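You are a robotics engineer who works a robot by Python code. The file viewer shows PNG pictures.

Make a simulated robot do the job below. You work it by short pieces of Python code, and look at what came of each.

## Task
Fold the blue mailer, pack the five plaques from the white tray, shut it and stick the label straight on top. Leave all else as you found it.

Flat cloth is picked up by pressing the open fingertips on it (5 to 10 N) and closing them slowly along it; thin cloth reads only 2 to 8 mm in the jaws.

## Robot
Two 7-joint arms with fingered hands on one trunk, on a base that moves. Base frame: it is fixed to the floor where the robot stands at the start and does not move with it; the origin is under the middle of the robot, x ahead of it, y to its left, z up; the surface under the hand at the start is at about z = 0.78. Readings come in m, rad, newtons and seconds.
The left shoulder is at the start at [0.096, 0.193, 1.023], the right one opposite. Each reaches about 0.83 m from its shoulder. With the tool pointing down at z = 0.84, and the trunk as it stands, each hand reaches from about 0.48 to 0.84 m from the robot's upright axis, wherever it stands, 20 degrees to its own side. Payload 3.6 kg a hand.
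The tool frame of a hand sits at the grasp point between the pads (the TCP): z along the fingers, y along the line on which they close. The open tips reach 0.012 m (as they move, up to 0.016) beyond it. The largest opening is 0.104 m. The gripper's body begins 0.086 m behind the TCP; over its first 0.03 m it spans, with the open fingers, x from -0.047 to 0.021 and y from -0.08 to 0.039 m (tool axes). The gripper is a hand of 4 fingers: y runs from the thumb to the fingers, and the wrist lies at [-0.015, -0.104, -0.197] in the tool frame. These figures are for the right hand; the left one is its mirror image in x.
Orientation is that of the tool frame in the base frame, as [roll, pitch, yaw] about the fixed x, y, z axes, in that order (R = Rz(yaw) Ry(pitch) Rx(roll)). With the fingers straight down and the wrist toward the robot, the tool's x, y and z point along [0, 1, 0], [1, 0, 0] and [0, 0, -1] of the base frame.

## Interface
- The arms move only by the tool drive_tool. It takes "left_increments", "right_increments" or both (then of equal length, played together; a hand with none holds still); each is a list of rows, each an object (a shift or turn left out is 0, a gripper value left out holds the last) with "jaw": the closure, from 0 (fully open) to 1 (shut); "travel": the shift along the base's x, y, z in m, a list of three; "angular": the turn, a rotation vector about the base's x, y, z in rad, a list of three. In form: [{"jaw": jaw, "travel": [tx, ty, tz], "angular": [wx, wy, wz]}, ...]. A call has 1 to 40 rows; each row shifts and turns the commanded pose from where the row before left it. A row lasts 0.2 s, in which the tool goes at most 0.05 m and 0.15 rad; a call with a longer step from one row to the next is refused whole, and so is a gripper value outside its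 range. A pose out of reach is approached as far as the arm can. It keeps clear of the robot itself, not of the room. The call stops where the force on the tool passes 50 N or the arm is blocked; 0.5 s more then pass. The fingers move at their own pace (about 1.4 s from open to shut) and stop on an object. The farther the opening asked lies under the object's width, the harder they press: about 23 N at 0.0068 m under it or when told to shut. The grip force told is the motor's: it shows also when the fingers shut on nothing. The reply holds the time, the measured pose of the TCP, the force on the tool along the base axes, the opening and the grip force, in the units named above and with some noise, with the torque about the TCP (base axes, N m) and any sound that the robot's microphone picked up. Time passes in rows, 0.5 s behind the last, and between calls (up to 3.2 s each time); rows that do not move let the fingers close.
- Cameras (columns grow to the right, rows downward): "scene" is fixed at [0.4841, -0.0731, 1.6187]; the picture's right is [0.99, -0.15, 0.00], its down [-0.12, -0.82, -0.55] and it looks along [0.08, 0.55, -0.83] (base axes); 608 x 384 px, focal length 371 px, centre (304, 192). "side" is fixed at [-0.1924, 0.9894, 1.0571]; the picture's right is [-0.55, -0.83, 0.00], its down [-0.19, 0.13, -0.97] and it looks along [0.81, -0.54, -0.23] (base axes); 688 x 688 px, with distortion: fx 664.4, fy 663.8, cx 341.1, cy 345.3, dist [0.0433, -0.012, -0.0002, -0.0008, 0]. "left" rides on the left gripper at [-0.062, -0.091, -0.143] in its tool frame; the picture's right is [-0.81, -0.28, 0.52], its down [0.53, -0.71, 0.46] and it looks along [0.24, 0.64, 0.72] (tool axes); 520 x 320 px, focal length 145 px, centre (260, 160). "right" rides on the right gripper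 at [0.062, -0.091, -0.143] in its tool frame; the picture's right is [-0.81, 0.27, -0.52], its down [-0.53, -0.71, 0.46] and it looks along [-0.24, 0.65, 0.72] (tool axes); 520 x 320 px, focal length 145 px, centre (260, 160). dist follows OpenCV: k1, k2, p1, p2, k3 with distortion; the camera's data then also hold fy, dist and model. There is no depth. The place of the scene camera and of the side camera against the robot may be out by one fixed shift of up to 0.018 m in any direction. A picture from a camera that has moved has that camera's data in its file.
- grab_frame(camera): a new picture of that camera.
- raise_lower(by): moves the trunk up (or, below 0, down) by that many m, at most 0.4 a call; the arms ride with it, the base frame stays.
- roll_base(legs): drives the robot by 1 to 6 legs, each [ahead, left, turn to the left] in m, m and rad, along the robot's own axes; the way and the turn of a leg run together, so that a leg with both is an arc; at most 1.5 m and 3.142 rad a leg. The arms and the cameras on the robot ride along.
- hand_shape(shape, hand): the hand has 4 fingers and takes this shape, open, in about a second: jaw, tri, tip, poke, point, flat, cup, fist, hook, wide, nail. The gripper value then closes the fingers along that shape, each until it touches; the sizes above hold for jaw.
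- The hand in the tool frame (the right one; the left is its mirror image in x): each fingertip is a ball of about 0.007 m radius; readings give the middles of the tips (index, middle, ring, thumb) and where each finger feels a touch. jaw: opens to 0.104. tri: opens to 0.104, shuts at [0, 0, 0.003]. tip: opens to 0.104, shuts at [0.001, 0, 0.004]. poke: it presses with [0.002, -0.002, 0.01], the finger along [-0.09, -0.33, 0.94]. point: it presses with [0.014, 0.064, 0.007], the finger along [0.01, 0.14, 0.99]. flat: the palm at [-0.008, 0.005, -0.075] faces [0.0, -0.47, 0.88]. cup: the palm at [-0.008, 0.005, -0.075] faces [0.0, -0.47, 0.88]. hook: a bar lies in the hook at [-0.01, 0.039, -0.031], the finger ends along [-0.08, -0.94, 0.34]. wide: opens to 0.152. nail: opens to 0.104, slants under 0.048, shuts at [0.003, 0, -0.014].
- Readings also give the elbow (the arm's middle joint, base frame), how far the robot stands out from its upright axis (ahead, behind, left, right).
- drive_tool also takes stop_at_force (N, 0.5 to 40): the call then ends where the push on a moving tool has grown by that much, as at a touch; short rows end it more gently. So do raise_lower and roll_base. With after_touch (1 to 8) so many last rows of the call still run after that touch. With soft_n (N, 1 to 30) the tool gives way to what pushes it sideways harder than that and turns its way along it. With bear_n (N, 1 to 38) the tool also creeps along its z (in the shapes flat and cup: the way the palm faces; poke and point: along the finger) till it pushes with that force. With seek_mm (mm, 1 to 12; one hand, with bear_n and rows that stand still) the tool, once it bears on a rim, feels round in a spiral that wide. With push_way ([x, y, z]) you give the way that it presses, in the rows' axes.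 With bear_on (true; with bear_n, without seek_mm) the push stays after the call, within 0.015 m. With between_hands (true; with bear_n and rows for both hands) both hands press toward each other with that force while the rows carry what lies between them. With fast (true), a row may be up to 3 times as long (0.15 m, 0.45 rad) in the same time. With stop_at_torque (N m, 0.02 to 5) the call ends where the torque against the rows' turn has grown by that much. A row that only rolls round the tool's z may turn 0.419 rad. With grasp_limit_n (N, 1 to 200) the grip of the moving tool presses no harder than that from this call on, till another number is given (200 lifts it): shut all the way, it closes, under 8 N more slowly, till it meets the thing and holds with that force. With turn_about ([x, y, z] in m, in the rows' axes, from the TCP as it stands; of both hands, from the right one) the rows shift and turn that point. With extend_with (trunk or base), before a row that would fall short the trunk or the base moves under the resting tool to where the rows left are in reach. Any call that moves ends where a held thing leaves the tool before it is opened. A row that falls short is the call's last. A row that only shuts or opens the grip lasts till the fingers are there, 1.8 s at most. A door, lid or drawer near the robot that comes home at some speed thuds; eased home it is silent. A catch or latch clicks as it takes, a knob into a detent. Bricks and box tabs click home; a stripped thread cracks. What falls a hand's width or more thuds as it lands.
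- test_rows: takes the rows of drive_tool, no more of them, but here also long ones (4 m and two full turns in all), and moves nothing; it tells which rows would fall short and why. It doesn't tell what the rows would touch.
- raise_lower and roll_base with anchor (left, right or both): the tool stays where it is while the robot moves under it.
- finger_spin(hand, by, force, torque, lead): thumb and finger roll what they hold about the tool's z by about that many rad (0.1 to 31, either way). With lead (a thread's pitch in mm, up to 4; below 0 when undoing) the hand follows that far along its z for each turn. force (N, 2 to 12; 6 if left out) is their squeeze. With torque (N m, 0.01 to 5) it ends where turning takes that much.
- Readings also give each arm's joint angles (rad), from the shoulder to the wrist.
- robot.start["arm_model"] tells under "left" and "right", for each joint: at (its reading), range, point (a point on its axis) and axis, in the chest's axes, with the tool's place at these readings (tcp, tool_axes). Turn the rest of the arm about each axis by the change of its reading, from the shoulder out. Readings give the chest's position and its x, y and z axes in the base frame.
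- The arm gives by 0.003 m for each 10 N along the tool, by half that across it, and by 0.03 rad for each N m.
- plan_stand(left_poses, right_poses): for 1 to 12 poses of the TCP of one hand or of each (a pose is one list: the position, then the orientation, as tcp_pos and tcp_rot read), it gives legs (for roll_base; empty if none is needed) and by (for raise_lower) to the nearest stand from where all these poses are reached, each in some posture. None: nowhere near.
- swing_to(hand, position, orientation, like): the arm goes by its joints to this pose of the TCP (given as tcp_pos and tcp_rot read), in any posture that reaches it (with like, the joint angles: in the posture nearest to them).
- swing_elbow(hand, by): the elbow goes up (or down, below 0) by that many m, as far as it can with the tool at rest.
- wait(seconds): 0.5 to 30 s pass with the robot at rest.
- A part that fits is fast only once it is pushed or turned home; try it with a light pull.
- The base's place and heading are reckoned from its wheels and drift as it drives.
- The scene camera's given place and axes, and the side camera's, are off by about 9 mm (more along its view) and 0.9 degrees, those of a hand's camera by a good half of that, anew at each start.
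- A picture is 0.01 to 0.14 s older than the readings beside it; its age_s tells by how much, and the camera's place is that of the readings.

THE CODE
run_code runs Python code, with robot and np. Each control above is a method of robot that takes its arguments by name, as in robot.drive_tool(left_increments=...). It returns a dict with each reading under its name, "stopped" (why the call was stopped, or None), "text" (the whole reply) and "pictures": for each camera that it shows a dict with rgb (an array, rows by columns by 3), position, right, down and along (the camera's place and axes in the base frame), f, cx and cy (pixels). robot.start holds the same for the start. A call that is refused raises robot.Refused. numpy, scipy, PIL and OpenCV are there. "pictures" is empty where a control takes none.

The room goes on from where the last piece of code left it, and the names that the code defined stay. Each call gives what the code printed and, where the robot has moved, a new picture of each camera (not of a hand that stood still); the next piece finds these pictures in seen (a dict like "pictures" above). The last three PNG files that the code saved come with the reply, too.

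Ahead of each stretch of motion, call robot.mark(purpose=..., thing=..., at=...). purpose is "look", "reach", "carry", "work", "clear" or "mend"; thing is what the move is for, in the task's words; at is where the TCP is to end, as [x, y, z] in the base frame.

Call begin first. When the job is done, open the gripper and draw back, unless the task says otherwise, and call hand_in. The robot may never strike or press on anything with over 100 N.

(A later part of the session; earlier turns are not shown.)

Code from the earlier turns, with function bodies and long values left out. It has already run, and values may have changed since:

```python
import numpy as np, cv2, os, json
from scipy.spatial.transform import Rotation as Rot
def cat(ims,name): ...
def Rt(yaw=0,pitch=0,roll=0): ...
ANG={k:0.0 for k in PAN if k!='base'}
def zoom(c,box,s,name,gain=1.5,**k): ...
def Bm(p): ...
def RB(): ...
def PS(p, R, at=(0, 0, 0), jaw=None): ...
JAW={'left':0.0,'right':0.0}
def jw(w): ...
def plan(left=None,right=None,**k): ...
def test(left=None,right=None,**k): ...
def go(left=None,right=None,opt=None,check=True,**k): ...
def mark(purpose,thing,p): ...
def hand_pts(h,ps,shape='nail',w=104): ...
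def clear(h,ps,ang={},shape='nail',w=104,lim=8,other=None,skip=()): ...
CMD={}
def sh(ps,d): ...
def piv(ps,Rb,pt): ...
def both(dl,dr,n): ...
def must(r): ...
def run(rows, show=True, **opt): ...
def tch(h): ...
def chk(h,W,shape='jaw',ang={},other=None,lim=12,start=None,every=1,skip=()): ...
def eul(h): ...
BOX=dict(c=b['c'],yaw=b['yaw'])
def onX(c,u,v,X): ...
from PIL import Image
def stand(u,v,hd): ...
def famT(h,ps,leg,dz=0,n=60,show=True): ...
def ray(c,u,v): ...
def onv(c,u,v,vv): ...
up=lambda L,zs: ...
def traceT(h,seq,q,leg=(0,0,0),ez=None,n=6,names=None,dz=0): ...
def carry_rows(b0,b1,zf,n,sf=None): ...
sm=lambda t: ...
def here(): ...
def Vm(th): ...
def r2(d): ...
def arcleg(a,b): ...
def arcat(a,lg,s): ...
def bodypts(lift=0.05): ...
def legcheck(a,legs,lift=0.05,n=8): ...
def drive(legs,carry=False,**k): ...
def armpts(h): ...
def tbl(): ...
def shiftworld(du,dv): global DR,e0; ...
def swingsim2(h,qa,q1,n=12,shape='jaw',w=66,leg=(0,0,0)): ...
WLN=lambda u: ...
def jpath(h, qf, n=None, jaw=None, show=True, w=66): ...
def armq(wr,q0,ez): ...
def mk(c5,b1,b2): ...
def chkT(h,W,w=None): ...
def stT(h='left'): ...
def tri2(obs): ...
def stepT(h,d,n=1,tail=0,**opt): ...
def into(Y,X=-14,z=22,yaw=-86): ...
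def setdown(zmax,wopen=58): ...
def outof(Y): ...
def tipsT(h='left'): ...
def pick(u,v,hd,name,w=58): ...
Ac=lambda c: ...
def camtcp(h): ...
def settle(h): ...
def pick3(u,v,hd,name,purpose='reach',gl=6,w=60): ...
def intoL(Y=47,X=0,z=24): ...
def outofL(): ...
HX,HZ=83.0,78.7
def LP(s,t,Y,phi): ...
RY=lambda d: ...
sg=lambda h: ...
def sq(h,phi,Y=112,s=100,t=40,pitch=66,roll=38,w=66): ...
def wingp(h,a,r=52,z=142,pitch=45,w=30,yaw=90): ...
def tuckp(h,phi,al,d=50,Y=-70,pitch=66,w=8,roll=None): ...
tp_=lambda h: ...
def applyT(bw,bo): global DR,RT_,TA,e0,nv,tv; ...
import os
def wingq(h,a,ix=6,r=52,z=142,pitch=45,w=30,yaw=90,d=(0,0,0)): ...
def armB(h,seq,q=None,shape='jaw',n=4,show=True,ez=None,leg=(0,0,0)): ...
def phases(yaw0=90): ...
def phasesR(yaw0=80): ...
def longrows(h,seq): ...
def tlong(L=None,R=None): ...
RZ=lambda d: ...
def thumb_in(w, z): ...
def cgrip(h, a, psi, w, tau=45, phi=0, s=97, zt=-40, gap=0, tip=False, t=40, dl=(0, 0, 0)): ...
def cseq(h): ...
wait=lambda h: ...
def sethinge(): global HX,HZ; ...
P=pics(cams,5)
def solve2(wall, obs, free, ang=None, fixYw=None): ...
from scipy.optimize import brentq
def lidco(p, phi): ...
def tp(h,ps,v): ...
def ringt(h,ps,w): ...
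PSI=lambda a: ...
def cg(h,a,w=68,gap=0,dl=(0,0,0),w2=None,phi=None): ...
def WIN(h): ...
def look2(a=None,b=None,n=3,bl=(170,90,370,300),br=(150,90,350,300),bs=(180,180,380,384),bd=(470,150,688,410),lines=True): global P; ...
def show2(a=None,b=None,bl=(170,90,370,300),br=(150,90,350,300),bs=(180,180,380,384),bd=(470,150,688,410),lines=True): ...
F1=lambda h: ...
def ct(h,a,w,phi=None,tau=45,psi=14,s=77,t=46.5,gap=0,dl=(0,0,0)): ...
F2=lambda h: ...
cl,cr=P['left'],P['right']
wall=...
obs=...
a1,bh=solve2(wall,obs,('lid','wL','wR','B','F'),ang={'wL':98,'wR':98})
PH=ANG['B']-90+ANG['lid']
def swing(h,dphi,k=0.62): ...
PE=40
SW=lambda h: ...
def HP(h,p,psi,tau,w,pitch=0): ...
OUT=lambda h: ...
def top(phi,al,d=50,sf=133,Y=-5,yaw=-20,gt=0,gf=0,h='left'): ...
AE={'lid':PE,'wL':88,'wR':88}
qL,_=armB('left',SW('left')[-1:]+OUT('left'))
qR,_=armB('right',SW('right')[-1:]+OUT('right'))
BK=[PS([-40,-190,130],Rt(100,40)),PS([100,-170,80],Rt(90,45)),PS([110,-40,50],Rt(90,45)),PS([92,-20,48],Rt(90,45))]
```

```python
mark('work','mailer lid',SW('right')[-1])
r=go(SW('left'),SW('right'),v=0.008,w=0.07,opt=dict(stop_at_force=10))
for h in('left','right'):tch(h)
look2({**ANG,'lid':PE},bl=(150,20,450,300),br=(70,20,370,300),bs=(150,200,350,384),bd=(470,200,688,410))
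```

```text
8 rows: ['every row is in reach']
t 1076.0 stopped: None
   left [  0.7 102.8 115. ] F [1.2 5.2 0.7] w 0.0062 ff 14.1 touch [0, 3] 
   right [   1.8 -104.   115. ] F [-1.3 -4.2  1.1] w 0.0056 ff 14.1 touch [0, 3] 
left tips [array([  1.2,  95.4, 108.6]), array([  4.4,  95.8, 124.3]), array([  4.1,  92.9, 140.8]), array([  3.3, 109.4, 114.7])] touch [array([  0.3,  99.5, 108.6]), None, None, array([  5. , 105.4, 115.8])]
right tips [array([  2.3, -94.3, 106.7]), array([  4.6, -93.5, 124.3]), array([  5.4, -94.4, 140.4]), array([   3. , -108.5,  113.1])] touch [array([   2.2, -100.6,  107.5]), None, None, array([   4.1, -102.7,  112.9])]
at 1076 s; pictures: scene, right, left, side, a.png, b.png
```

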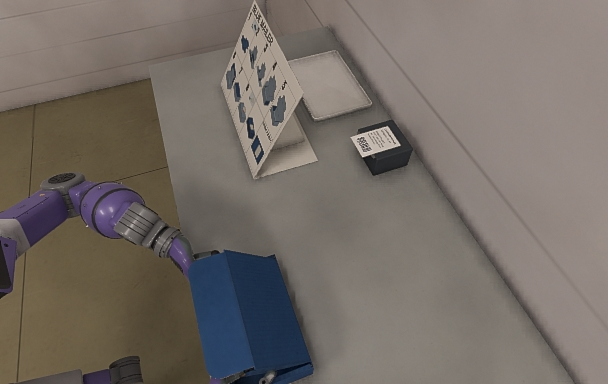

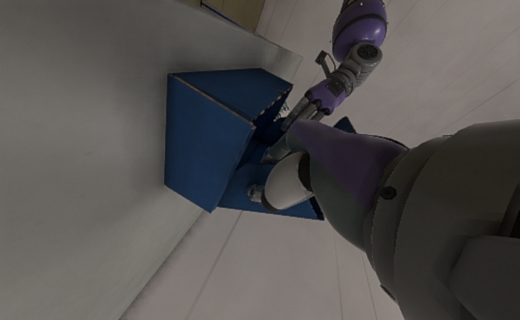

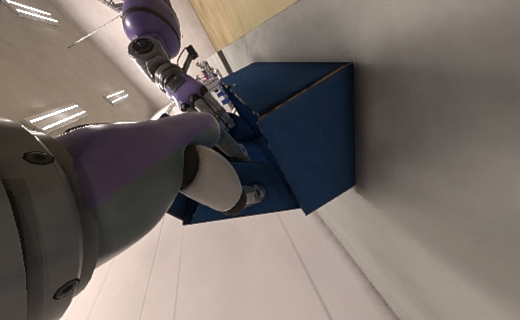

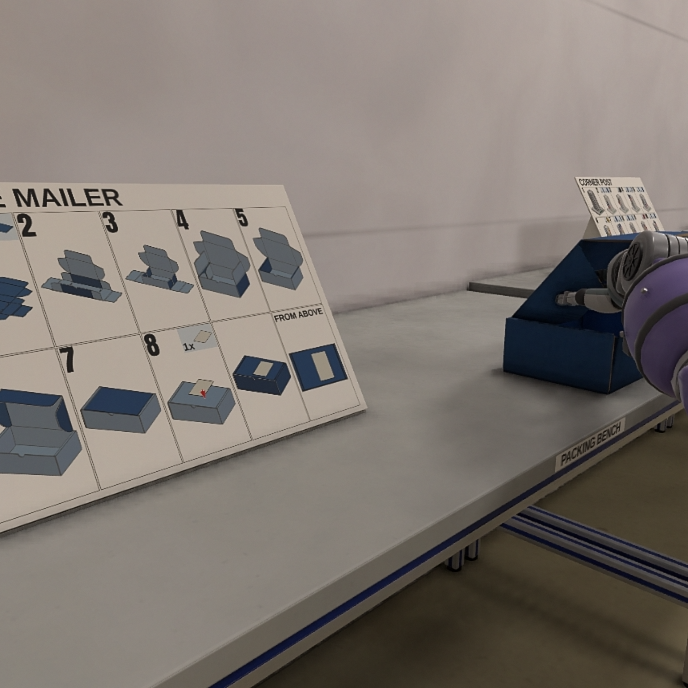

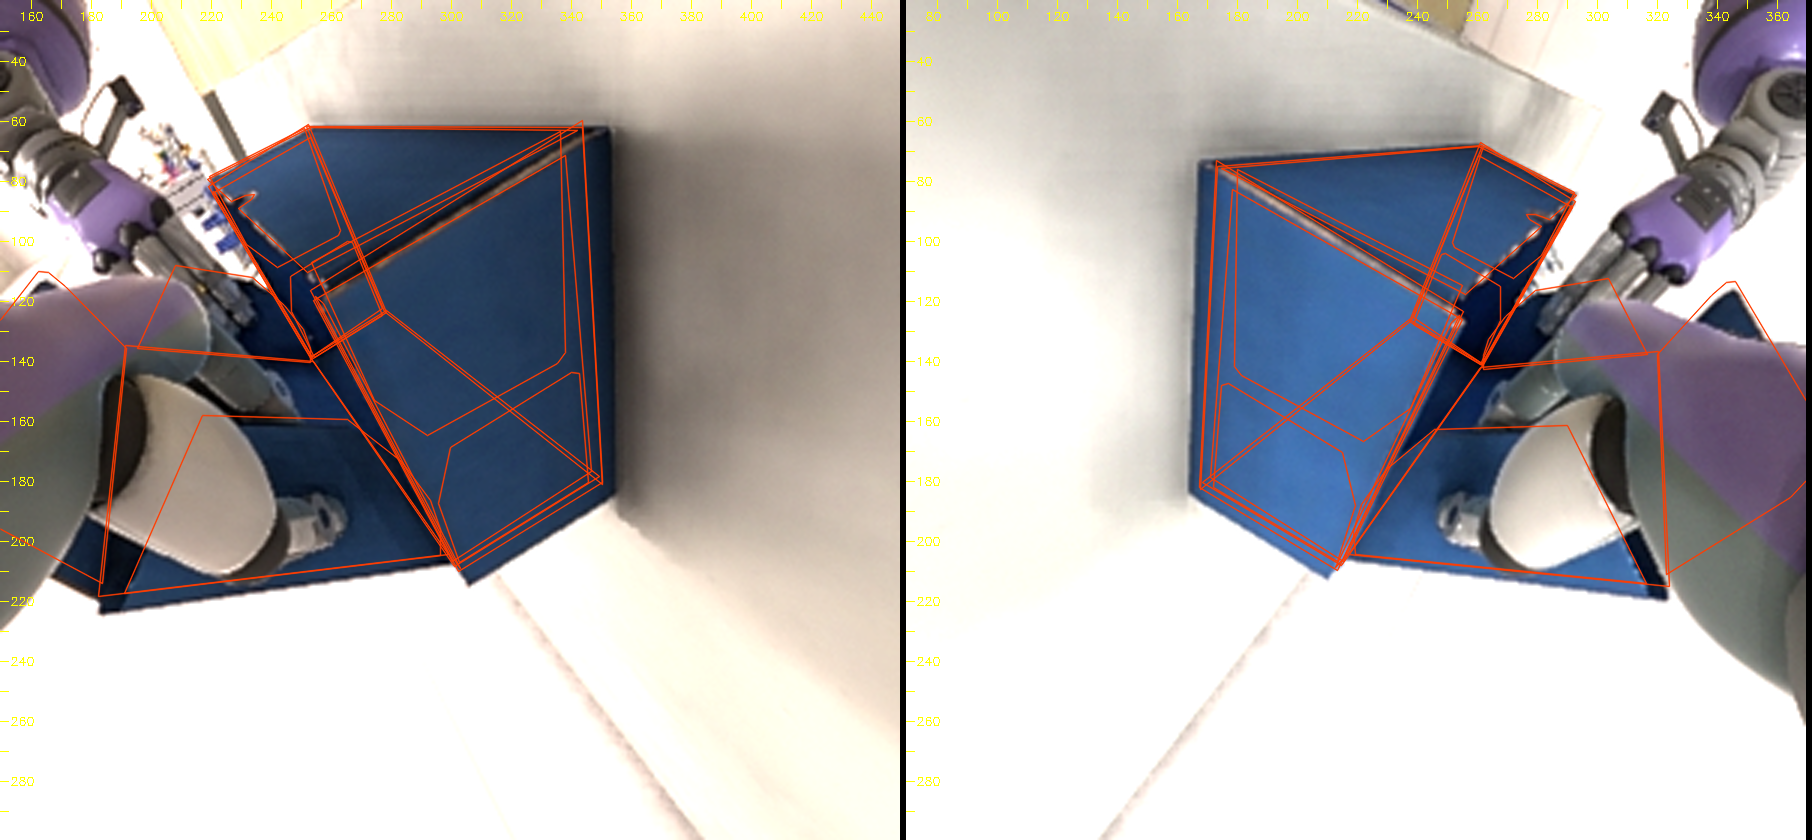

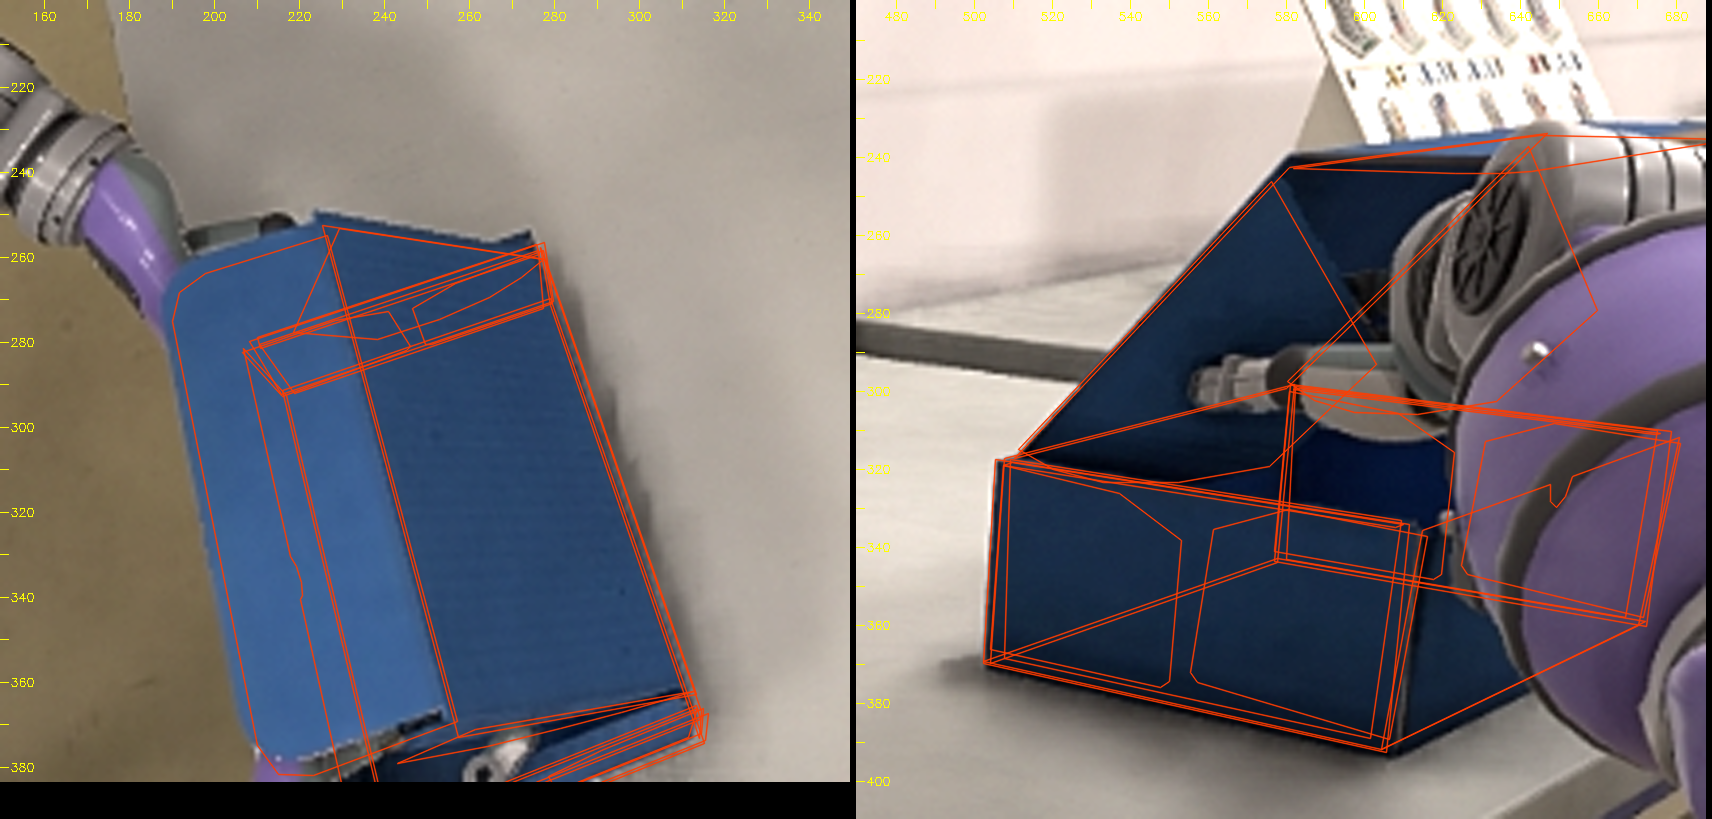

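```python
ANG.update(lid=38.7,wL=88,wR=88,tuck=48);PE=39
def top(phi,al,d=50,sf=105,Y=-10,yaw=-20,gt=0,gf=0,pmin=0,w=None):
    a=np.radians(al);T=LP(148+d*np.cos(a)+(8.3+gt)*np.sin(a),d*np.sin(a)-(8.3+gt)*np.cos(a),Y,phi)
    if w is not None:sf=brentq(lambda s_:np.linalg.norm(LP(s_,-8.3-gf,Y,phi)-T)/np.cos(np.radians(yaw))-14-w,40,150)
    Fg=LP(sf,-8.3-gf,Y,phi);v=Fg-T;pit=max(pmin,np.degrees(np.arctan2(v[2],v[0])));L=np.linalg.norm(v)/np.cos(np.radians(yaw));w=L-14
    return PS(T,RY(-pit)@Rt(yaw,0),(0,-(w/2+7),2.5),jaw=jw(w)),w,pit,sf
KEY=((39,52),(44,62),(49,73),(54,86),(58,97),(61,103),(64,103),(67,101))
TS=[top(*x,w=68) for x in KEY];print([(round(w),round(p),round(s)) for _,w,p,s in TS])
for h in('left','right'):settle(h)
OUT=lambda h:[HP(h,(-18,112,119),26,77,38),HP(h,(-45,112,122),38,76,38),HP(h,(-74,119,127),48,75,38),HP(h,(-88,170,150),50,62,40)]
UP=[HP('left',(-75,165,228),15,22,55),PS([-45,70,243],Rt(-45,0),jaw=jw(68)),sh(TS[0][0],(0,0,22)),sh(TS[0][0],(0,0,8))]
st=(CMD['left'][0]+RB()@np.array([0,0.0075,0]),CMD['left'][1]);pr=(CMD['right'][0]-RB()@np.array([0,0.006,0]),CMD['right'][1])
J0=JAW['left'];JAW['left']=jw(38);chk('left',OUT('left')+UP,start=st,lim=12,other=hand_pts('right',pr,'jaw',5));JAW['left']=J0
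q,_=armB('left',[st]+OUT('left')+UP+[t[0] for t in TS])
for x,t in zip(KEY,TS):print(x,clear('left',t[0],{'lid':x[0],'tuck':x[1]},shape='jaw',w=68,lim=10))
tlong([st]+OUT('left')+UP+[t[0] for t in TS])
```

```text
[(68, 0, 121), (68, 0, 119), (68, 3, 115), (68, 12, 109), (68, 18, 101), (68, 21, 95), (68, 24, 95), (68, 27, 97)]
settle left [ 0.2  1.5 -0.9] vs cmd [1.3 3.5 0.6]
settle right [-1.  -3.   0.2] vs cmd [ 0.2 -0.8  0.9]
   4 [-16. 112. 119.] ['f-wL 11']
   5 [-24. 112. 120.] ['f-wL 11']
   6 [-35. 111. 121.] ['th-wL 12']
   7 [-47. 112. 122.] ['th-wL 11']
   38 [-29. -24. 213.] ['th-tuck 4']
 0 [  1. 112. 114.] [ 1.08  1.01 -0.5   2.3   1.01 -0.58 -1.39] err 0 elb [-353.  448.   98.] d 0.300 board hand 270 arm 293 bench 118
 1 [-18. 112. 119.] [ 1.1   1.13 -0.51  2.16  1.97 -0.51 -2.16] err 0 elb [-364.  467.  128.] d 0.335 board hand 240 arm 254 bench 117
 2 [-45. 112. 122.] [ 1.06  1.1  -0.4   2.09  2.21 -0.79 -2.39] err 0 elb [-365.  463.  119.] d 0.353 board hand 228 arm 239 bench 115
 3 [-74. 119. 127.] [ 1.06  1.1  -0.35  2.04  2.35 -1.01 -2.49] err 0 elb [-366.  465.  122.] d 0.364 board hand 222 arm 232 bench 116
 4 [-88. 170. 150.] [ 1.23  1.23 -0.37  1.97  2.4  -1.25 -2.3 ] err 0 elb [-365.  481.  166.] d 0.381 board hand 227 arm 237 bench 133
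 5 [-75. 165. 228.] [ 2.02  0.99 -0.74  1.89  2.   -1.56 -0.94] err 0 elb [-264.  440.  234.] d 0.398 board hand 283 arm 281 bench 198
 6 [-45.  70. 243.] [ 2.29  0.72 -1.02  1.89  1.57 -1.54  0.41] err 0 elb [-205.  377.  283.] d 0.399 board hand 323 arm 325 bench 202
 7 [-29. -24. 227.] [ 2.39  0.41 -1.2   1.83  1.28 -1.64  1.03] err 0 elb [-164.  289.  312.] d 0.412 board hand 387 arm 316 bench 226
 8 [-29. -24. 213.] [ 2.37  0.42 -1.22  1.86  1.25 -1.63  1.05] err 0 elb [-164.  292.  304.] d 0.406 board hand 429 arm 313 bench 234
 9 [-29. -24. 205.] [ 2.35  0.43 -1.23  1.87  1.24 -1.62  1.06] err 0 elb [-163.  293.  299.] d 0.403 board hand 427 arm 310 bench 230
10 [-39. -24. 183.] [ 2.32  0.45 -1.25  1.94  1.21 -1.61  1.11] err 0 elb [-163.  298.  288.] d 0.387 board hand 426 arm 302 bench 219
11 [-45. -24. 163.] [ 2.28  0.47 -1.29  2.04  1.11 -1.59  1.17] err 0 elb [-164.  304.  277.] d 0.365 board hand 425 arm 296 bench 208
12 [-46. -24. 145.] [ 2.25  0.49 -1.36  2.18  0.89 -1.58  1.26] err 0 elb [-166.  310.  266.] d 0.330 board hand 423 arm 290 bench 197
13 [-43. -24. 131.] [ 2.22  0.5  -1.43  2.24  0.73 -1.58  1.31] err 0 elb [-166.  312.  255.] d 0.314 board hand 421 arm 285 bench 187
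14 [-40. -24. 122.] [ 2.2   0.5  -1.47  2.27  0.64 -1.58  1.34] err 0 elb [-166.  312.  248.] d 0.307 board hand 419 arm 282 bench 180
15 [-43. -24. 116.] [ 2.19  0.5  -1.5   2.3   0.55 -1.6   1.37] err 0 elb [-166.  312.  243.] d 0.298 board hand 419 arm 279 bench 174
16 [-46. -24. 111.] [ 2.17  0.49 -1.55  2.34  0.45 -1.63  1.39] err 0 elb [-165.  310.  237.] d 0.289 board hand 420 arm 276 bench 168
(39, 52) ['th-tuck 1']
(44, 62) ['f-lid 6', 'th-tuck 1']
(49, 73) ['f-lid -1', 'th-tuck 0']
(54, 86) ['f-lid -1', 'th-tuck 0']
(58, 97) ['f-lid -1', 'th-tuck 0']
(61, 103) ['f-lid -1', 'th-tuck -0']
(64, 103) ['f-lid -1', 'th-tuck -0']
(67, 101) ['th-F 5', 'f-lid -1', 'th-tuck -0']
['every row is in reach']
at 1076 s; pictures: scene, side
```

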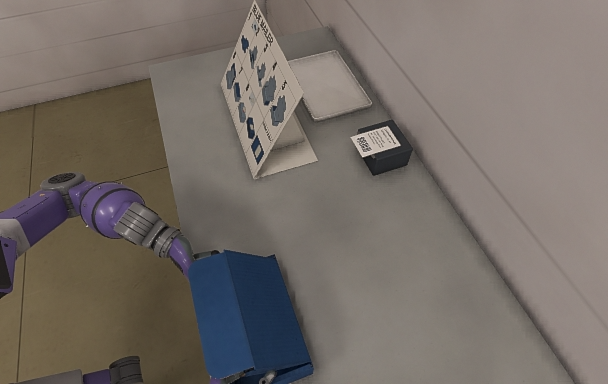

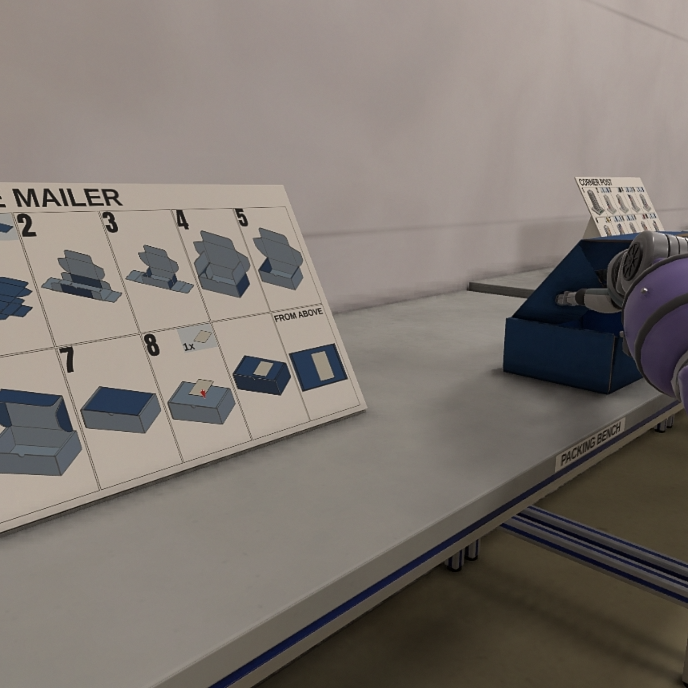

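```python
mark('work','both wings of the mailer lid',sh(CMD['left'],(0,5.5,0)))
r=must(run(both((0,5.5,0),(0,-5.5,0),2)))
W=OUT('left')+UP
mark('reach','front flap of the mailer lid',W[-1])
J0=JAW['left'];JAW['left']=jw(38);rows=plan(left=W,w=0.135);ok=test(left=W,w=0.135);JAW['left']=J0;assert ok
rows['left_increments']=[dict(jaw=jw(38))]+rows['left_increments'];print(len(rows['left_increments']))
r=must(run(rows));tch('left');tch('right')
look2(bl=(130,60,430,320),br=(70,20,370,300),bs=(150,200,350,384),bd=(470,200,688,410))
```

```text
t 1076.7 stopped: None
   left [ -0.3 106.4 114.4] F [-1.6  2.7  1.7] w 0.004 ff 13.5 touch [0, 1, 3] 
   right [   0.2 -108.5  113.9] F [-0.7 -1.9  0. ] w 0.0058 ff 13.8 touch [0, 1, 3] 
31 rows: ['every row is in reach']
32
t 1084.6 stopped: None
   left [-30.7 -26.  211.7] F [ 0.5 -0.4 -0.3] w 0.0682 ff 0.1 touch [3] 
   right [   0.2 -109.1  115.2] F [-0.8 -0.7  1.1] w 0.006 ff 9.5 touch [0, 3] 
left tips [array([  6.1, -45.4, 207.1]), array([ 12.3, -29.9, 207.7]), array([ 17.3, -13.2, 211.4]), array([-69.7, -12.5, 208.8])] touch [None, None, None, array([-75.5, -14.7, 200.5])]
right tips [array([   1.7, -101.1,  107.9]), array([  3. , -98. , 123.8]), array([  3.9, -97.4, 140.9]), array([   1.4, -113.6,  113.3])] touch [array([   1. , -105.3,  108. ]), None, None, array([   1.7, -108.4,  113.9])]
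at 1085 s; pictures: scene, right, left, side, a.png, b.png
```

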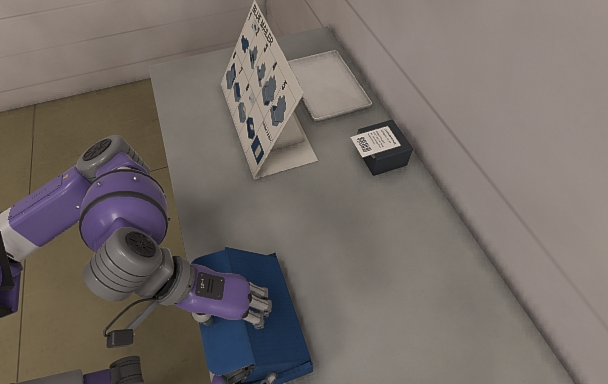

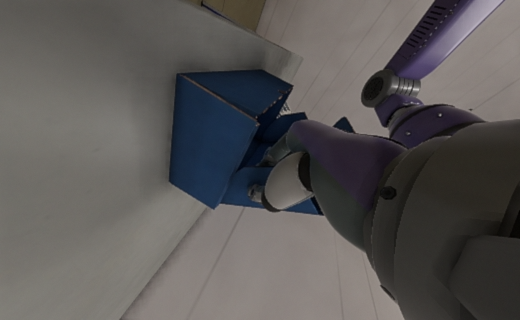

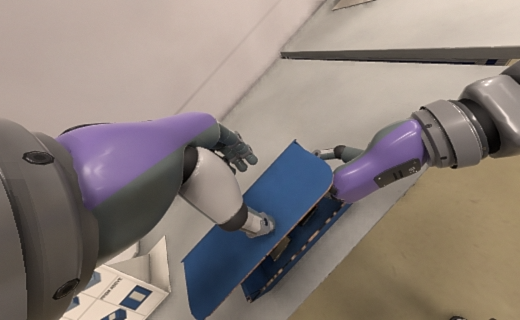

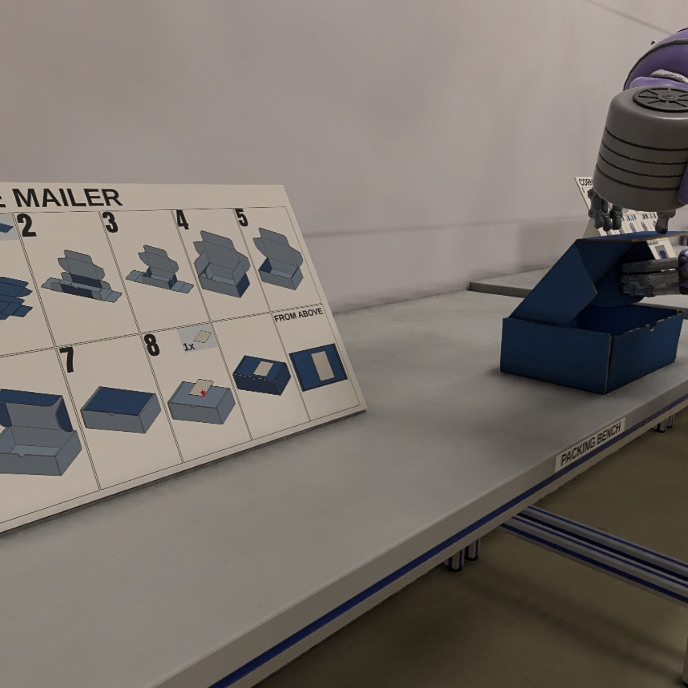

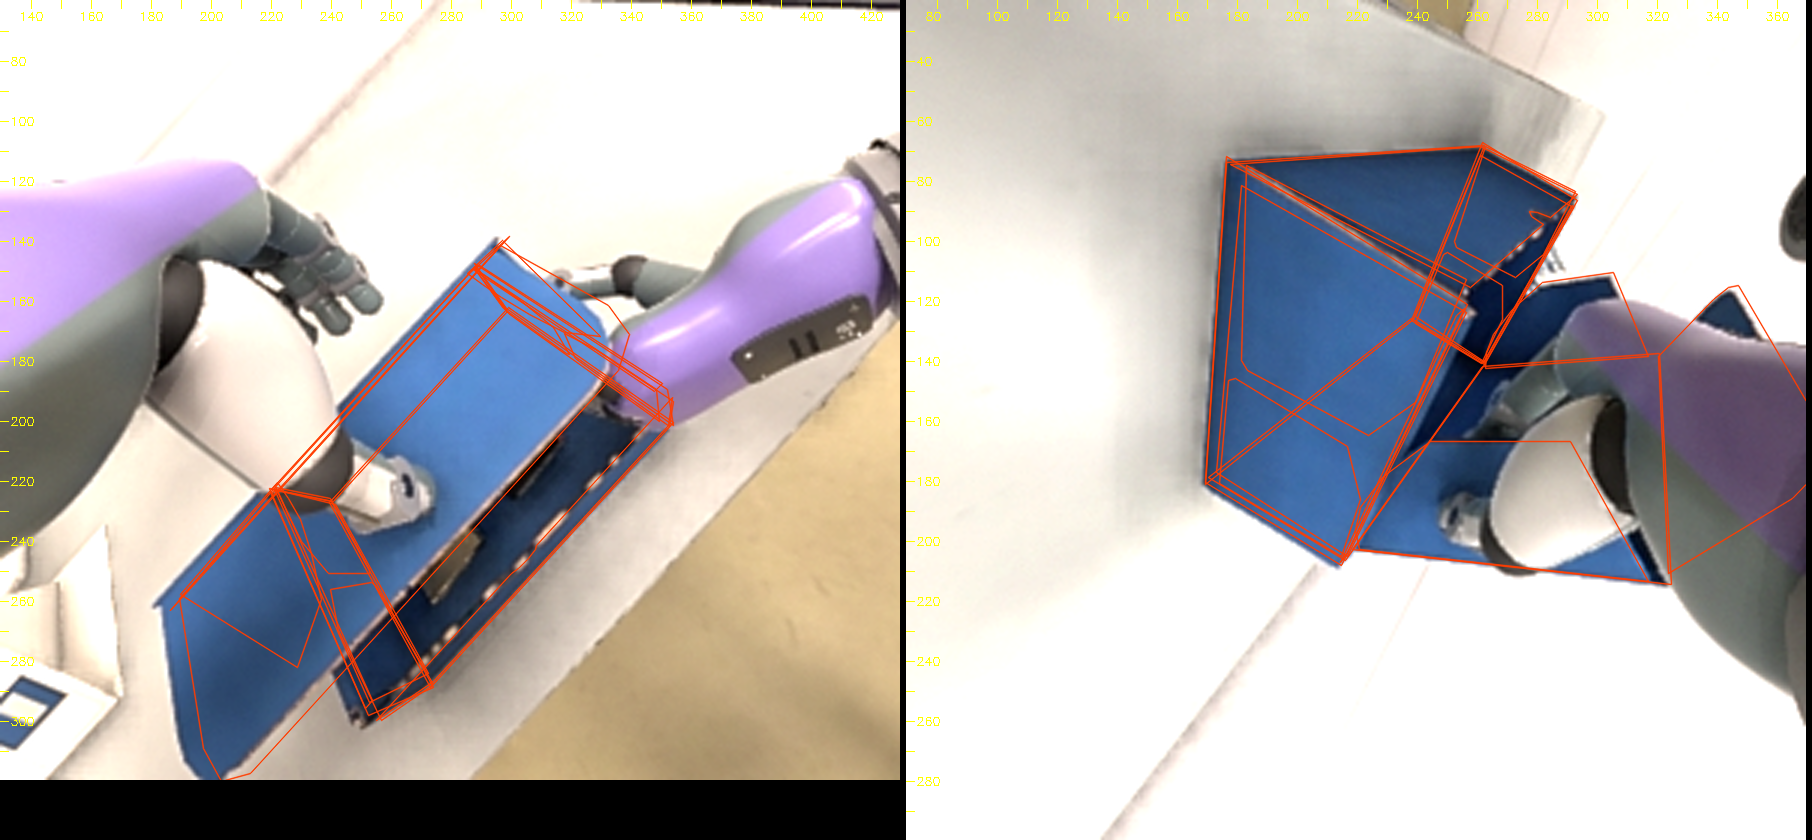

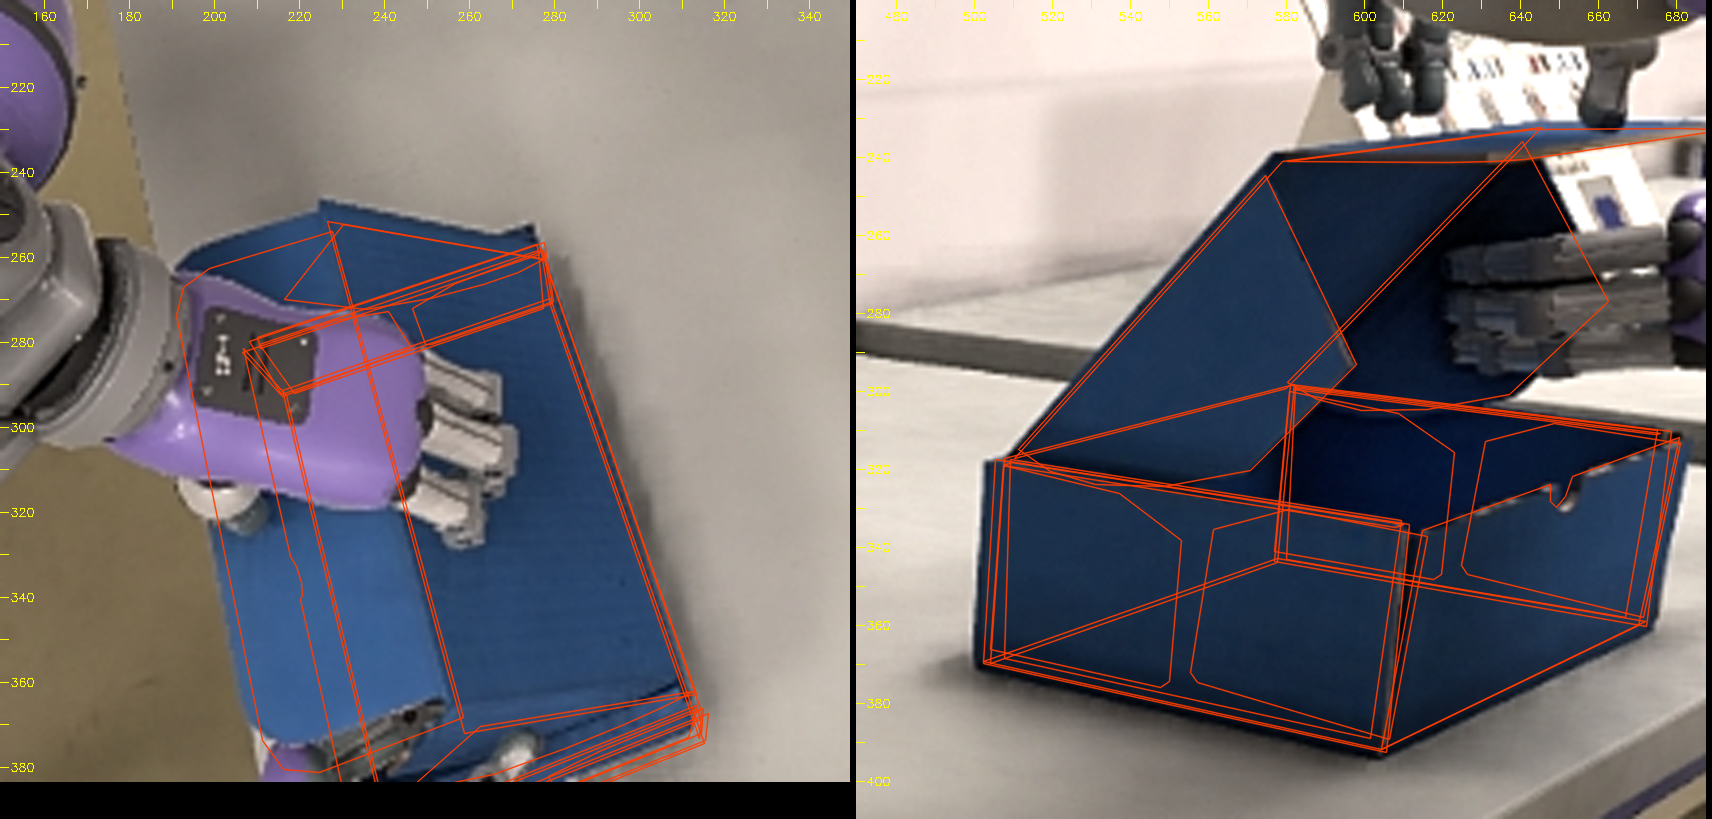

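```python
zoom(P['left'],(170,125,370,320),4.6,'a.png',1.6);zoom(P['right'],(155,55,355,230),4.8,'b.png',2.4);cat([np.array(Image.open(n)) for n in('a.png','b.png')],'a.png');os.remove('b.png')
```

```text
at 1085 s; pictures: a.png
```

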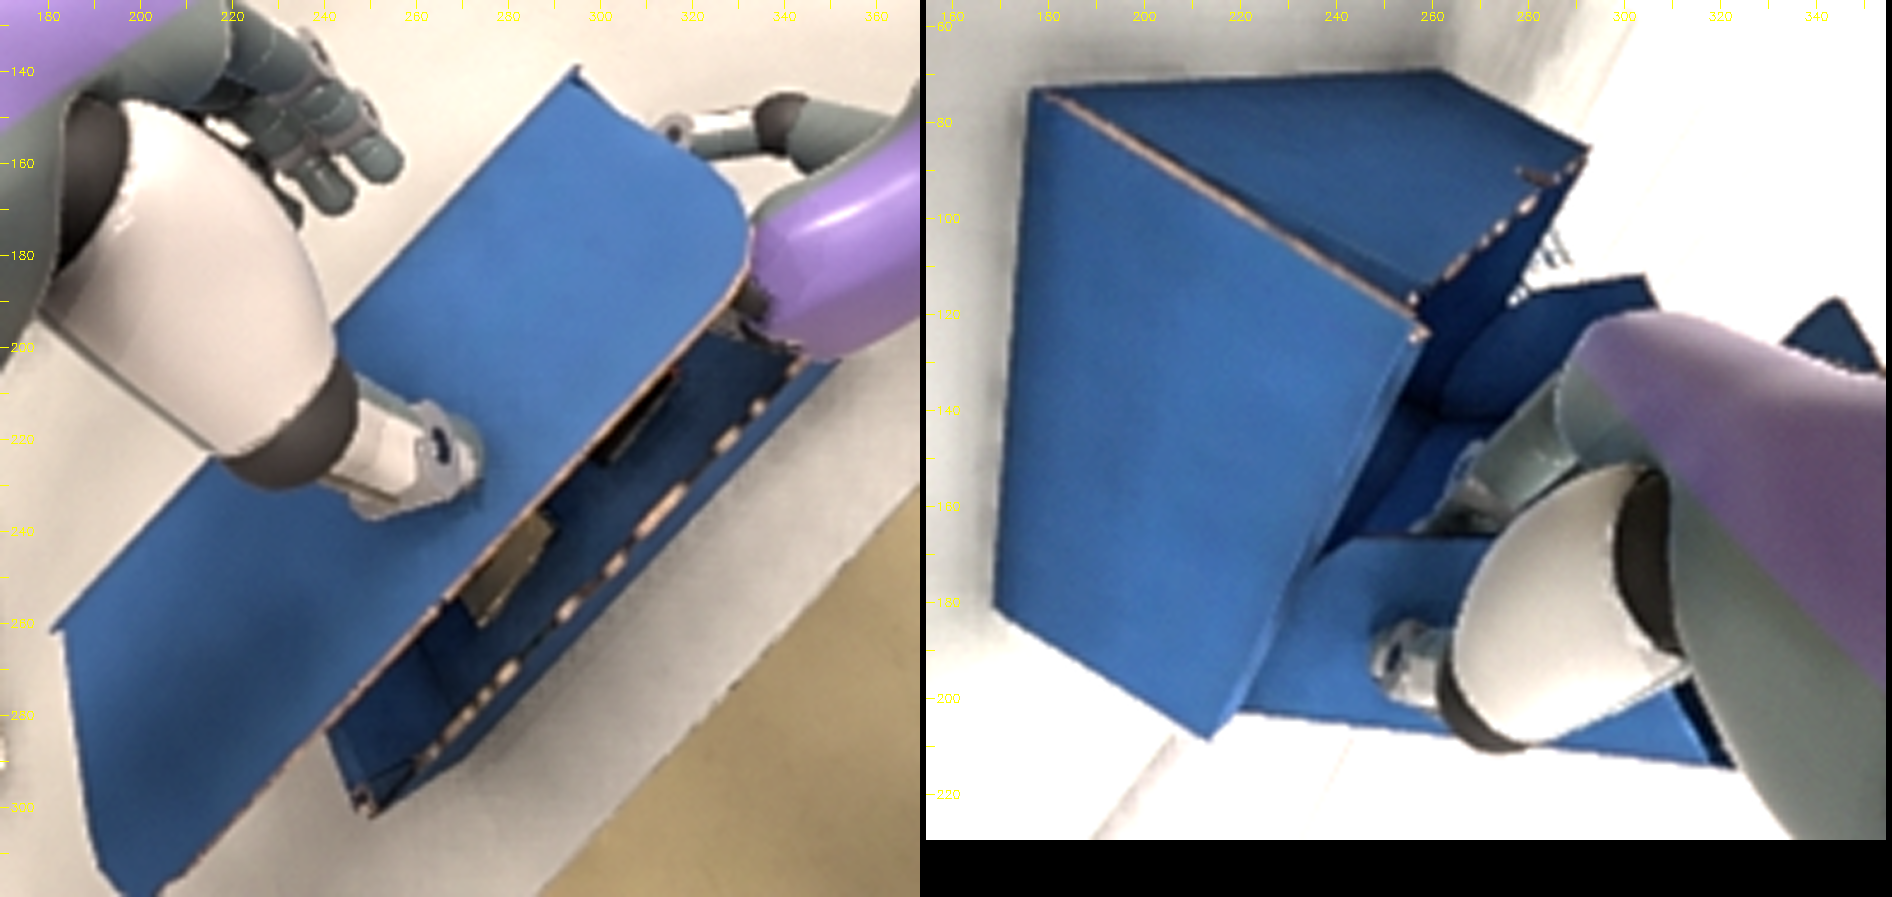

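```python
cl,cr=P['left'],P['right']
wall=[(cr,(-1,-1,0),(176,73.5)),(cr,(1,-1,0),(168.7,181)),(cr,(1,-1,1),(213.5,209)),(cr,(-1,-1,1),(256,121.5)),(cr,(-1,1,0),(261,69)),(cl,(-1,1,1),(245.5,299.5))]
obs=[(cl,'lid',(303,109.5),-1.3,(180,262)),(cl,'lid',(303,-109.5),-1.3,(295,138.5)),(cl,'F',(-153,116.5),-1.3,(250.5,302.5)),(cl,'tuck',(374,-87),-1.3,(332.5,178)),(cl,'tuck',(357,104),-1.3,(191,312)),
     (cr,'lid',(303,-109.5),-1.3,(324,215)),(cr,'lid',(157,-109.5),-1.3,(219.5,202.5)),(cr,'F',(-153,116.5),-1.3,(293,85.5)),(cr,'F',(-153,-116.5),-1.3,(255.5,115.5))]
a1,bh=solve2(wall,obs,('lid','tuck','B','F'))
BOX.update(bh);ANG.update(a1);sethinge();PH=ANG['B']-90+ANG['lid'];print(PH)
for h in('left','right'):settle(h);print(Bm(CMD[h][0]).round(1))
XB=76+76*np.cos(np.radians(ANG['B']))+14
BK=[HP('right',(-55,205,140),25,35,45),PS([40,-215,120],Rt(90,6),jaw=jw(50)),PS([108,-185,95],Rt(88,0),jaw=jw(56)),PS([XB+18,-70,66],Rt(86.3,0),jaw=jw(80)),PS([XB+10,-22,56],Rt(86.3,0),jaw=jw(80)),PS([XB+1,-18,55],Rt(86.3,0),jaw=jw(80))]
TS=[top(*x,w=68,Y=-12) for x in KEY]
J0=JAW['right'];JAW['right']=jw(38);chk('right',OUT('right')+BK,lim=12,other=hand_pts('left',TS[0][0],'jaw',68));print(test(right=OUT('right')+BK,w=0.135));JAW['right']=J0
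armB('right',[CMD['right']]+OUT('right')+BK);
for x,t in zip(KEY,TS):print(x,clear('left',t[0],{'lid':x[0],'tuck':x[1]},shape='jaw',w=68,lim=-5,other=hand_pts('right',BK[-1],'jaw',80)))
```

```text
{'lid': 34.9, 'tuck': 46.2, 'B': 92.9, 'F': 86.8} dx,dy,yaw,dYw,dz [ 2.4  3.2 -0.  -0.7 -0.4] 
res [-1.5 -0.1 -0.4 -0.3  1.4 -0.1  0.5  2.1  0.4 -1.2  3.3 -0.3  2.   0.2  0.1 -0.7  2.7 -2.6 -2.1  3.6 -1.7 -1.1  0.8 -0.3  1.3 -0.7 -0.  -0.6  2.1  0.1]
hinge 72.04954056420657 80.20116520208143
37.7536757805099
settle left [-0.1 -2.2  0.6] vs cmd [-1.3 -4.4 -0.9]
[-33.5 -31.4 212.3]
settle right [ 1.2 -0.5  0. ] vs cmd [0.6 2.6 0. ]
[  -1.  -113.   115.2]
   3 [ -12. -112.  118.] ['f-wR 12']
   4 [ -18. -112.  119.] ['f-wR 10']
   5 [ -26. -112.  120.] ['f-wR 10']
   6 [ -38. -112.  121.] ['th-wR 12', 'f-wR 12']
   7 [ -52. -112.  123.] ['th-wR 11']
   8 [ -69. -116.  125.] ['th-wR 12']
   34 [ 87. -18.  55.] ['th-B 2', 'f-B 2', 'th-lid 2', 'f-lid 2']
29 rows: ['every row is in reach']
True
 0 [  -1. -113.  115.] [ 1.18  1.02 -0.59  2.28 -2.11  0.57  1.78] err 0 elb [-351. -455.  104.] d 0.303 board hand 481 arm 653 bench 118
 1 [ -18. -112.  119.] [ 1.2   1.12 -0.61  2.15 -1.19  0.5   1.01] err 0 elb [-362. -470.  128.] d 0.338 board hand 482 arm 661 bench 114
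 2 [ -45. -112.  122.] [ 1.15  1.09 -0.49  2.08 -0.93  0.78  0.76] err 0 elb [-363. -467.  119.] d 0.355 board hand 493 arm 686 bench 112
 3 [ -74. -119.  127.] [ 1.15  1.09 -0.44  2.03 -0.79  1.    0.66] err 0 elb [-364. -468.  121.] d 0.367 board hand 508 arm 702 bench 113
 4 [ -88. -170.  150.] [ 1.33  1.2  -0.46  1.96 -0.75  1.24  0.86] err 0 elb [-363. -483.  163.] d 0.384 board hand 538 arm 725 bench 130
 5 [ -55. -205.  140.] [ 1.68  1.16 -0.68  1.92 -1.11  1.33  1.62] err 0 elb [-329. -476.  191.] d 0.392 board hand 577 arm 743 bench 178
 6 [  40. -215.  120.] [ 2.    0.72 -0.92  1.13 -1.23  1.67  2.02] err 0 elb [-214. -387.  209.] d 0.538 board hand 565 arm 695 bench 152
 7 [ 108. -185.   95.] [ 2.14  0.41 -1.03  0.62 -1.39  1.66  1.84] err 0 elb [-165. -300.  238.] d 0.589 board hand 525 arm 633 bench 152
 8 [104. -70.  66.] [ 2.06  0.3  -1.06  0.82 -1.44  1.47  2.1 ] err 0 elb [-157. -267.  211.] d 0.574 board hand 410 arm 519 bench 140
 9 [ 96. -22.  56.] [ 2.04  0.24 -1.09  0.87 -1.47  1.41  2.18] err 0 elb [-154. -248.  203.] d 0.569 board hand 362 arm 472 bench 133
10 [ 87. -18.  55.] [ 2.02  0.27 -1.09  0.95 -1.47  1.4   2.23] err 0 elb [-156. -256.  198.] d 0.561 board hand 359 arm 470 bench 128
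(39, 52) []
(44, 62) []
(49, 73) []
(54, 86) []
(58, 97) []
(61, 103) []
(64, 103) []
(67, 101) []
at 1085 s; pictures: scene, side
```

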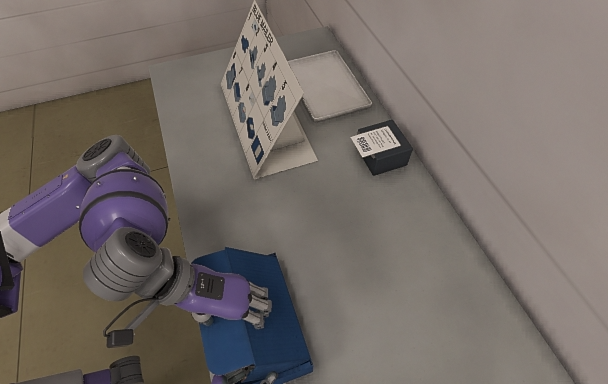

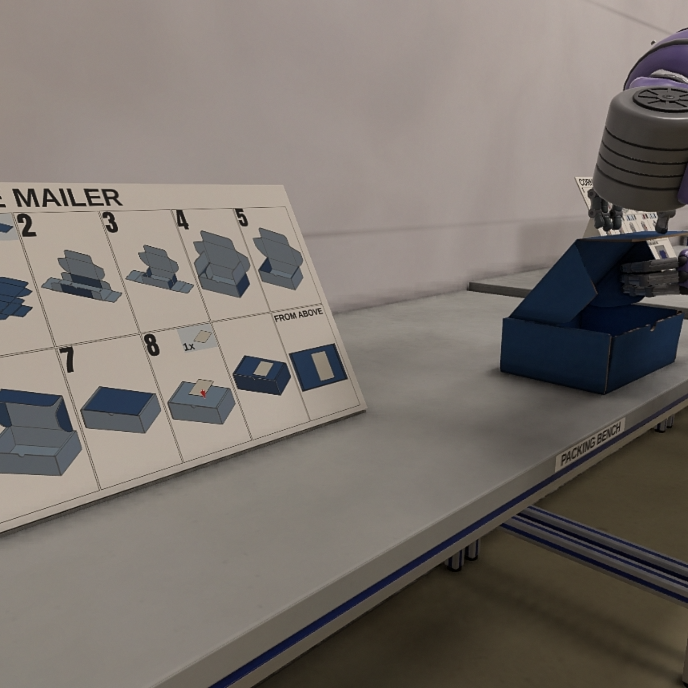

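```python
XB=89.5
BK=[HP('right',(-55,205,140),25,35,45),PS([40,-212,120],Rt(90,6),jaw=jw(50)),PS([108,-180,95],Rt(88,0),jaw=jw(56)),PS([XB+18,-70,66],Rt(86.3,0),jaw=jw(80)),PS([XB+10,-22,56],Rt(86.3,0),jaw=jw(80)),PS([XB,-18,55],Rt(86.3,0),jaw=jw(80))]
W=OUT('right')+BK
J0=JAW['right'];JAW['right']=jw(38);rows=plan(right=W,w=0.135);assert test(right=W,w=0.135);JAW['right']=J0
rows['right_increments']=[dict(jaw=jw(38)),dict(travel=[0,0,0])]+rows['right_increments'];n=len(rows['right_increments'])
d=RB()@np.array([0,2.5,-3])/1000
rows['left_increments']=[dict(travel=d.tolist())]*2+[dict(travel=[0,0,0])]*(n-2)
mark('reach','back wall of the mailer (as a stop)',W[-1])
r=must(run(rows));tch('left');tch('right')
look2(bl=(130,60,430,320),br=(110,20,410,300),bs=(150,200,350,384),bd=(470,200,688,410))
```

```text
29 rows: ['every row is in reach']
t 1091.3 stopped: None
   left [-33.4 -25.1 207.1] F [-0.2  0.7  1.3] w 0.0666 ff 0.1 touch [3] 
   right [ 88.9 -18.3  51.9] F [ 0.3 -0.5  0.4] w 0.0789 ff 0.0 touch [0, 3] 
left tips [array([  3.3, -44.6, 202.5]), array([  9.5, -29.1, 203. ]), array([ 14.6, -12.4, 206.7]), array([-73.9, -11.7, 203.3])] touch [None, None, None, array([-75.6,  -8.1, 196. ])]
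right tips [array([86.1, 28.7, 47.5]), array([103.3,  28. ,  48.2]), array([119.2,  26.5,  51. ]), array([ 87.4, -66. ,  49.7])] touch [array([75.9, 30.1, 79.1]), None, None, array([ 76.8, -67.4,  77.9])]
at 1091 s; pictures: scene, right, left, side, a.png, b.png
```

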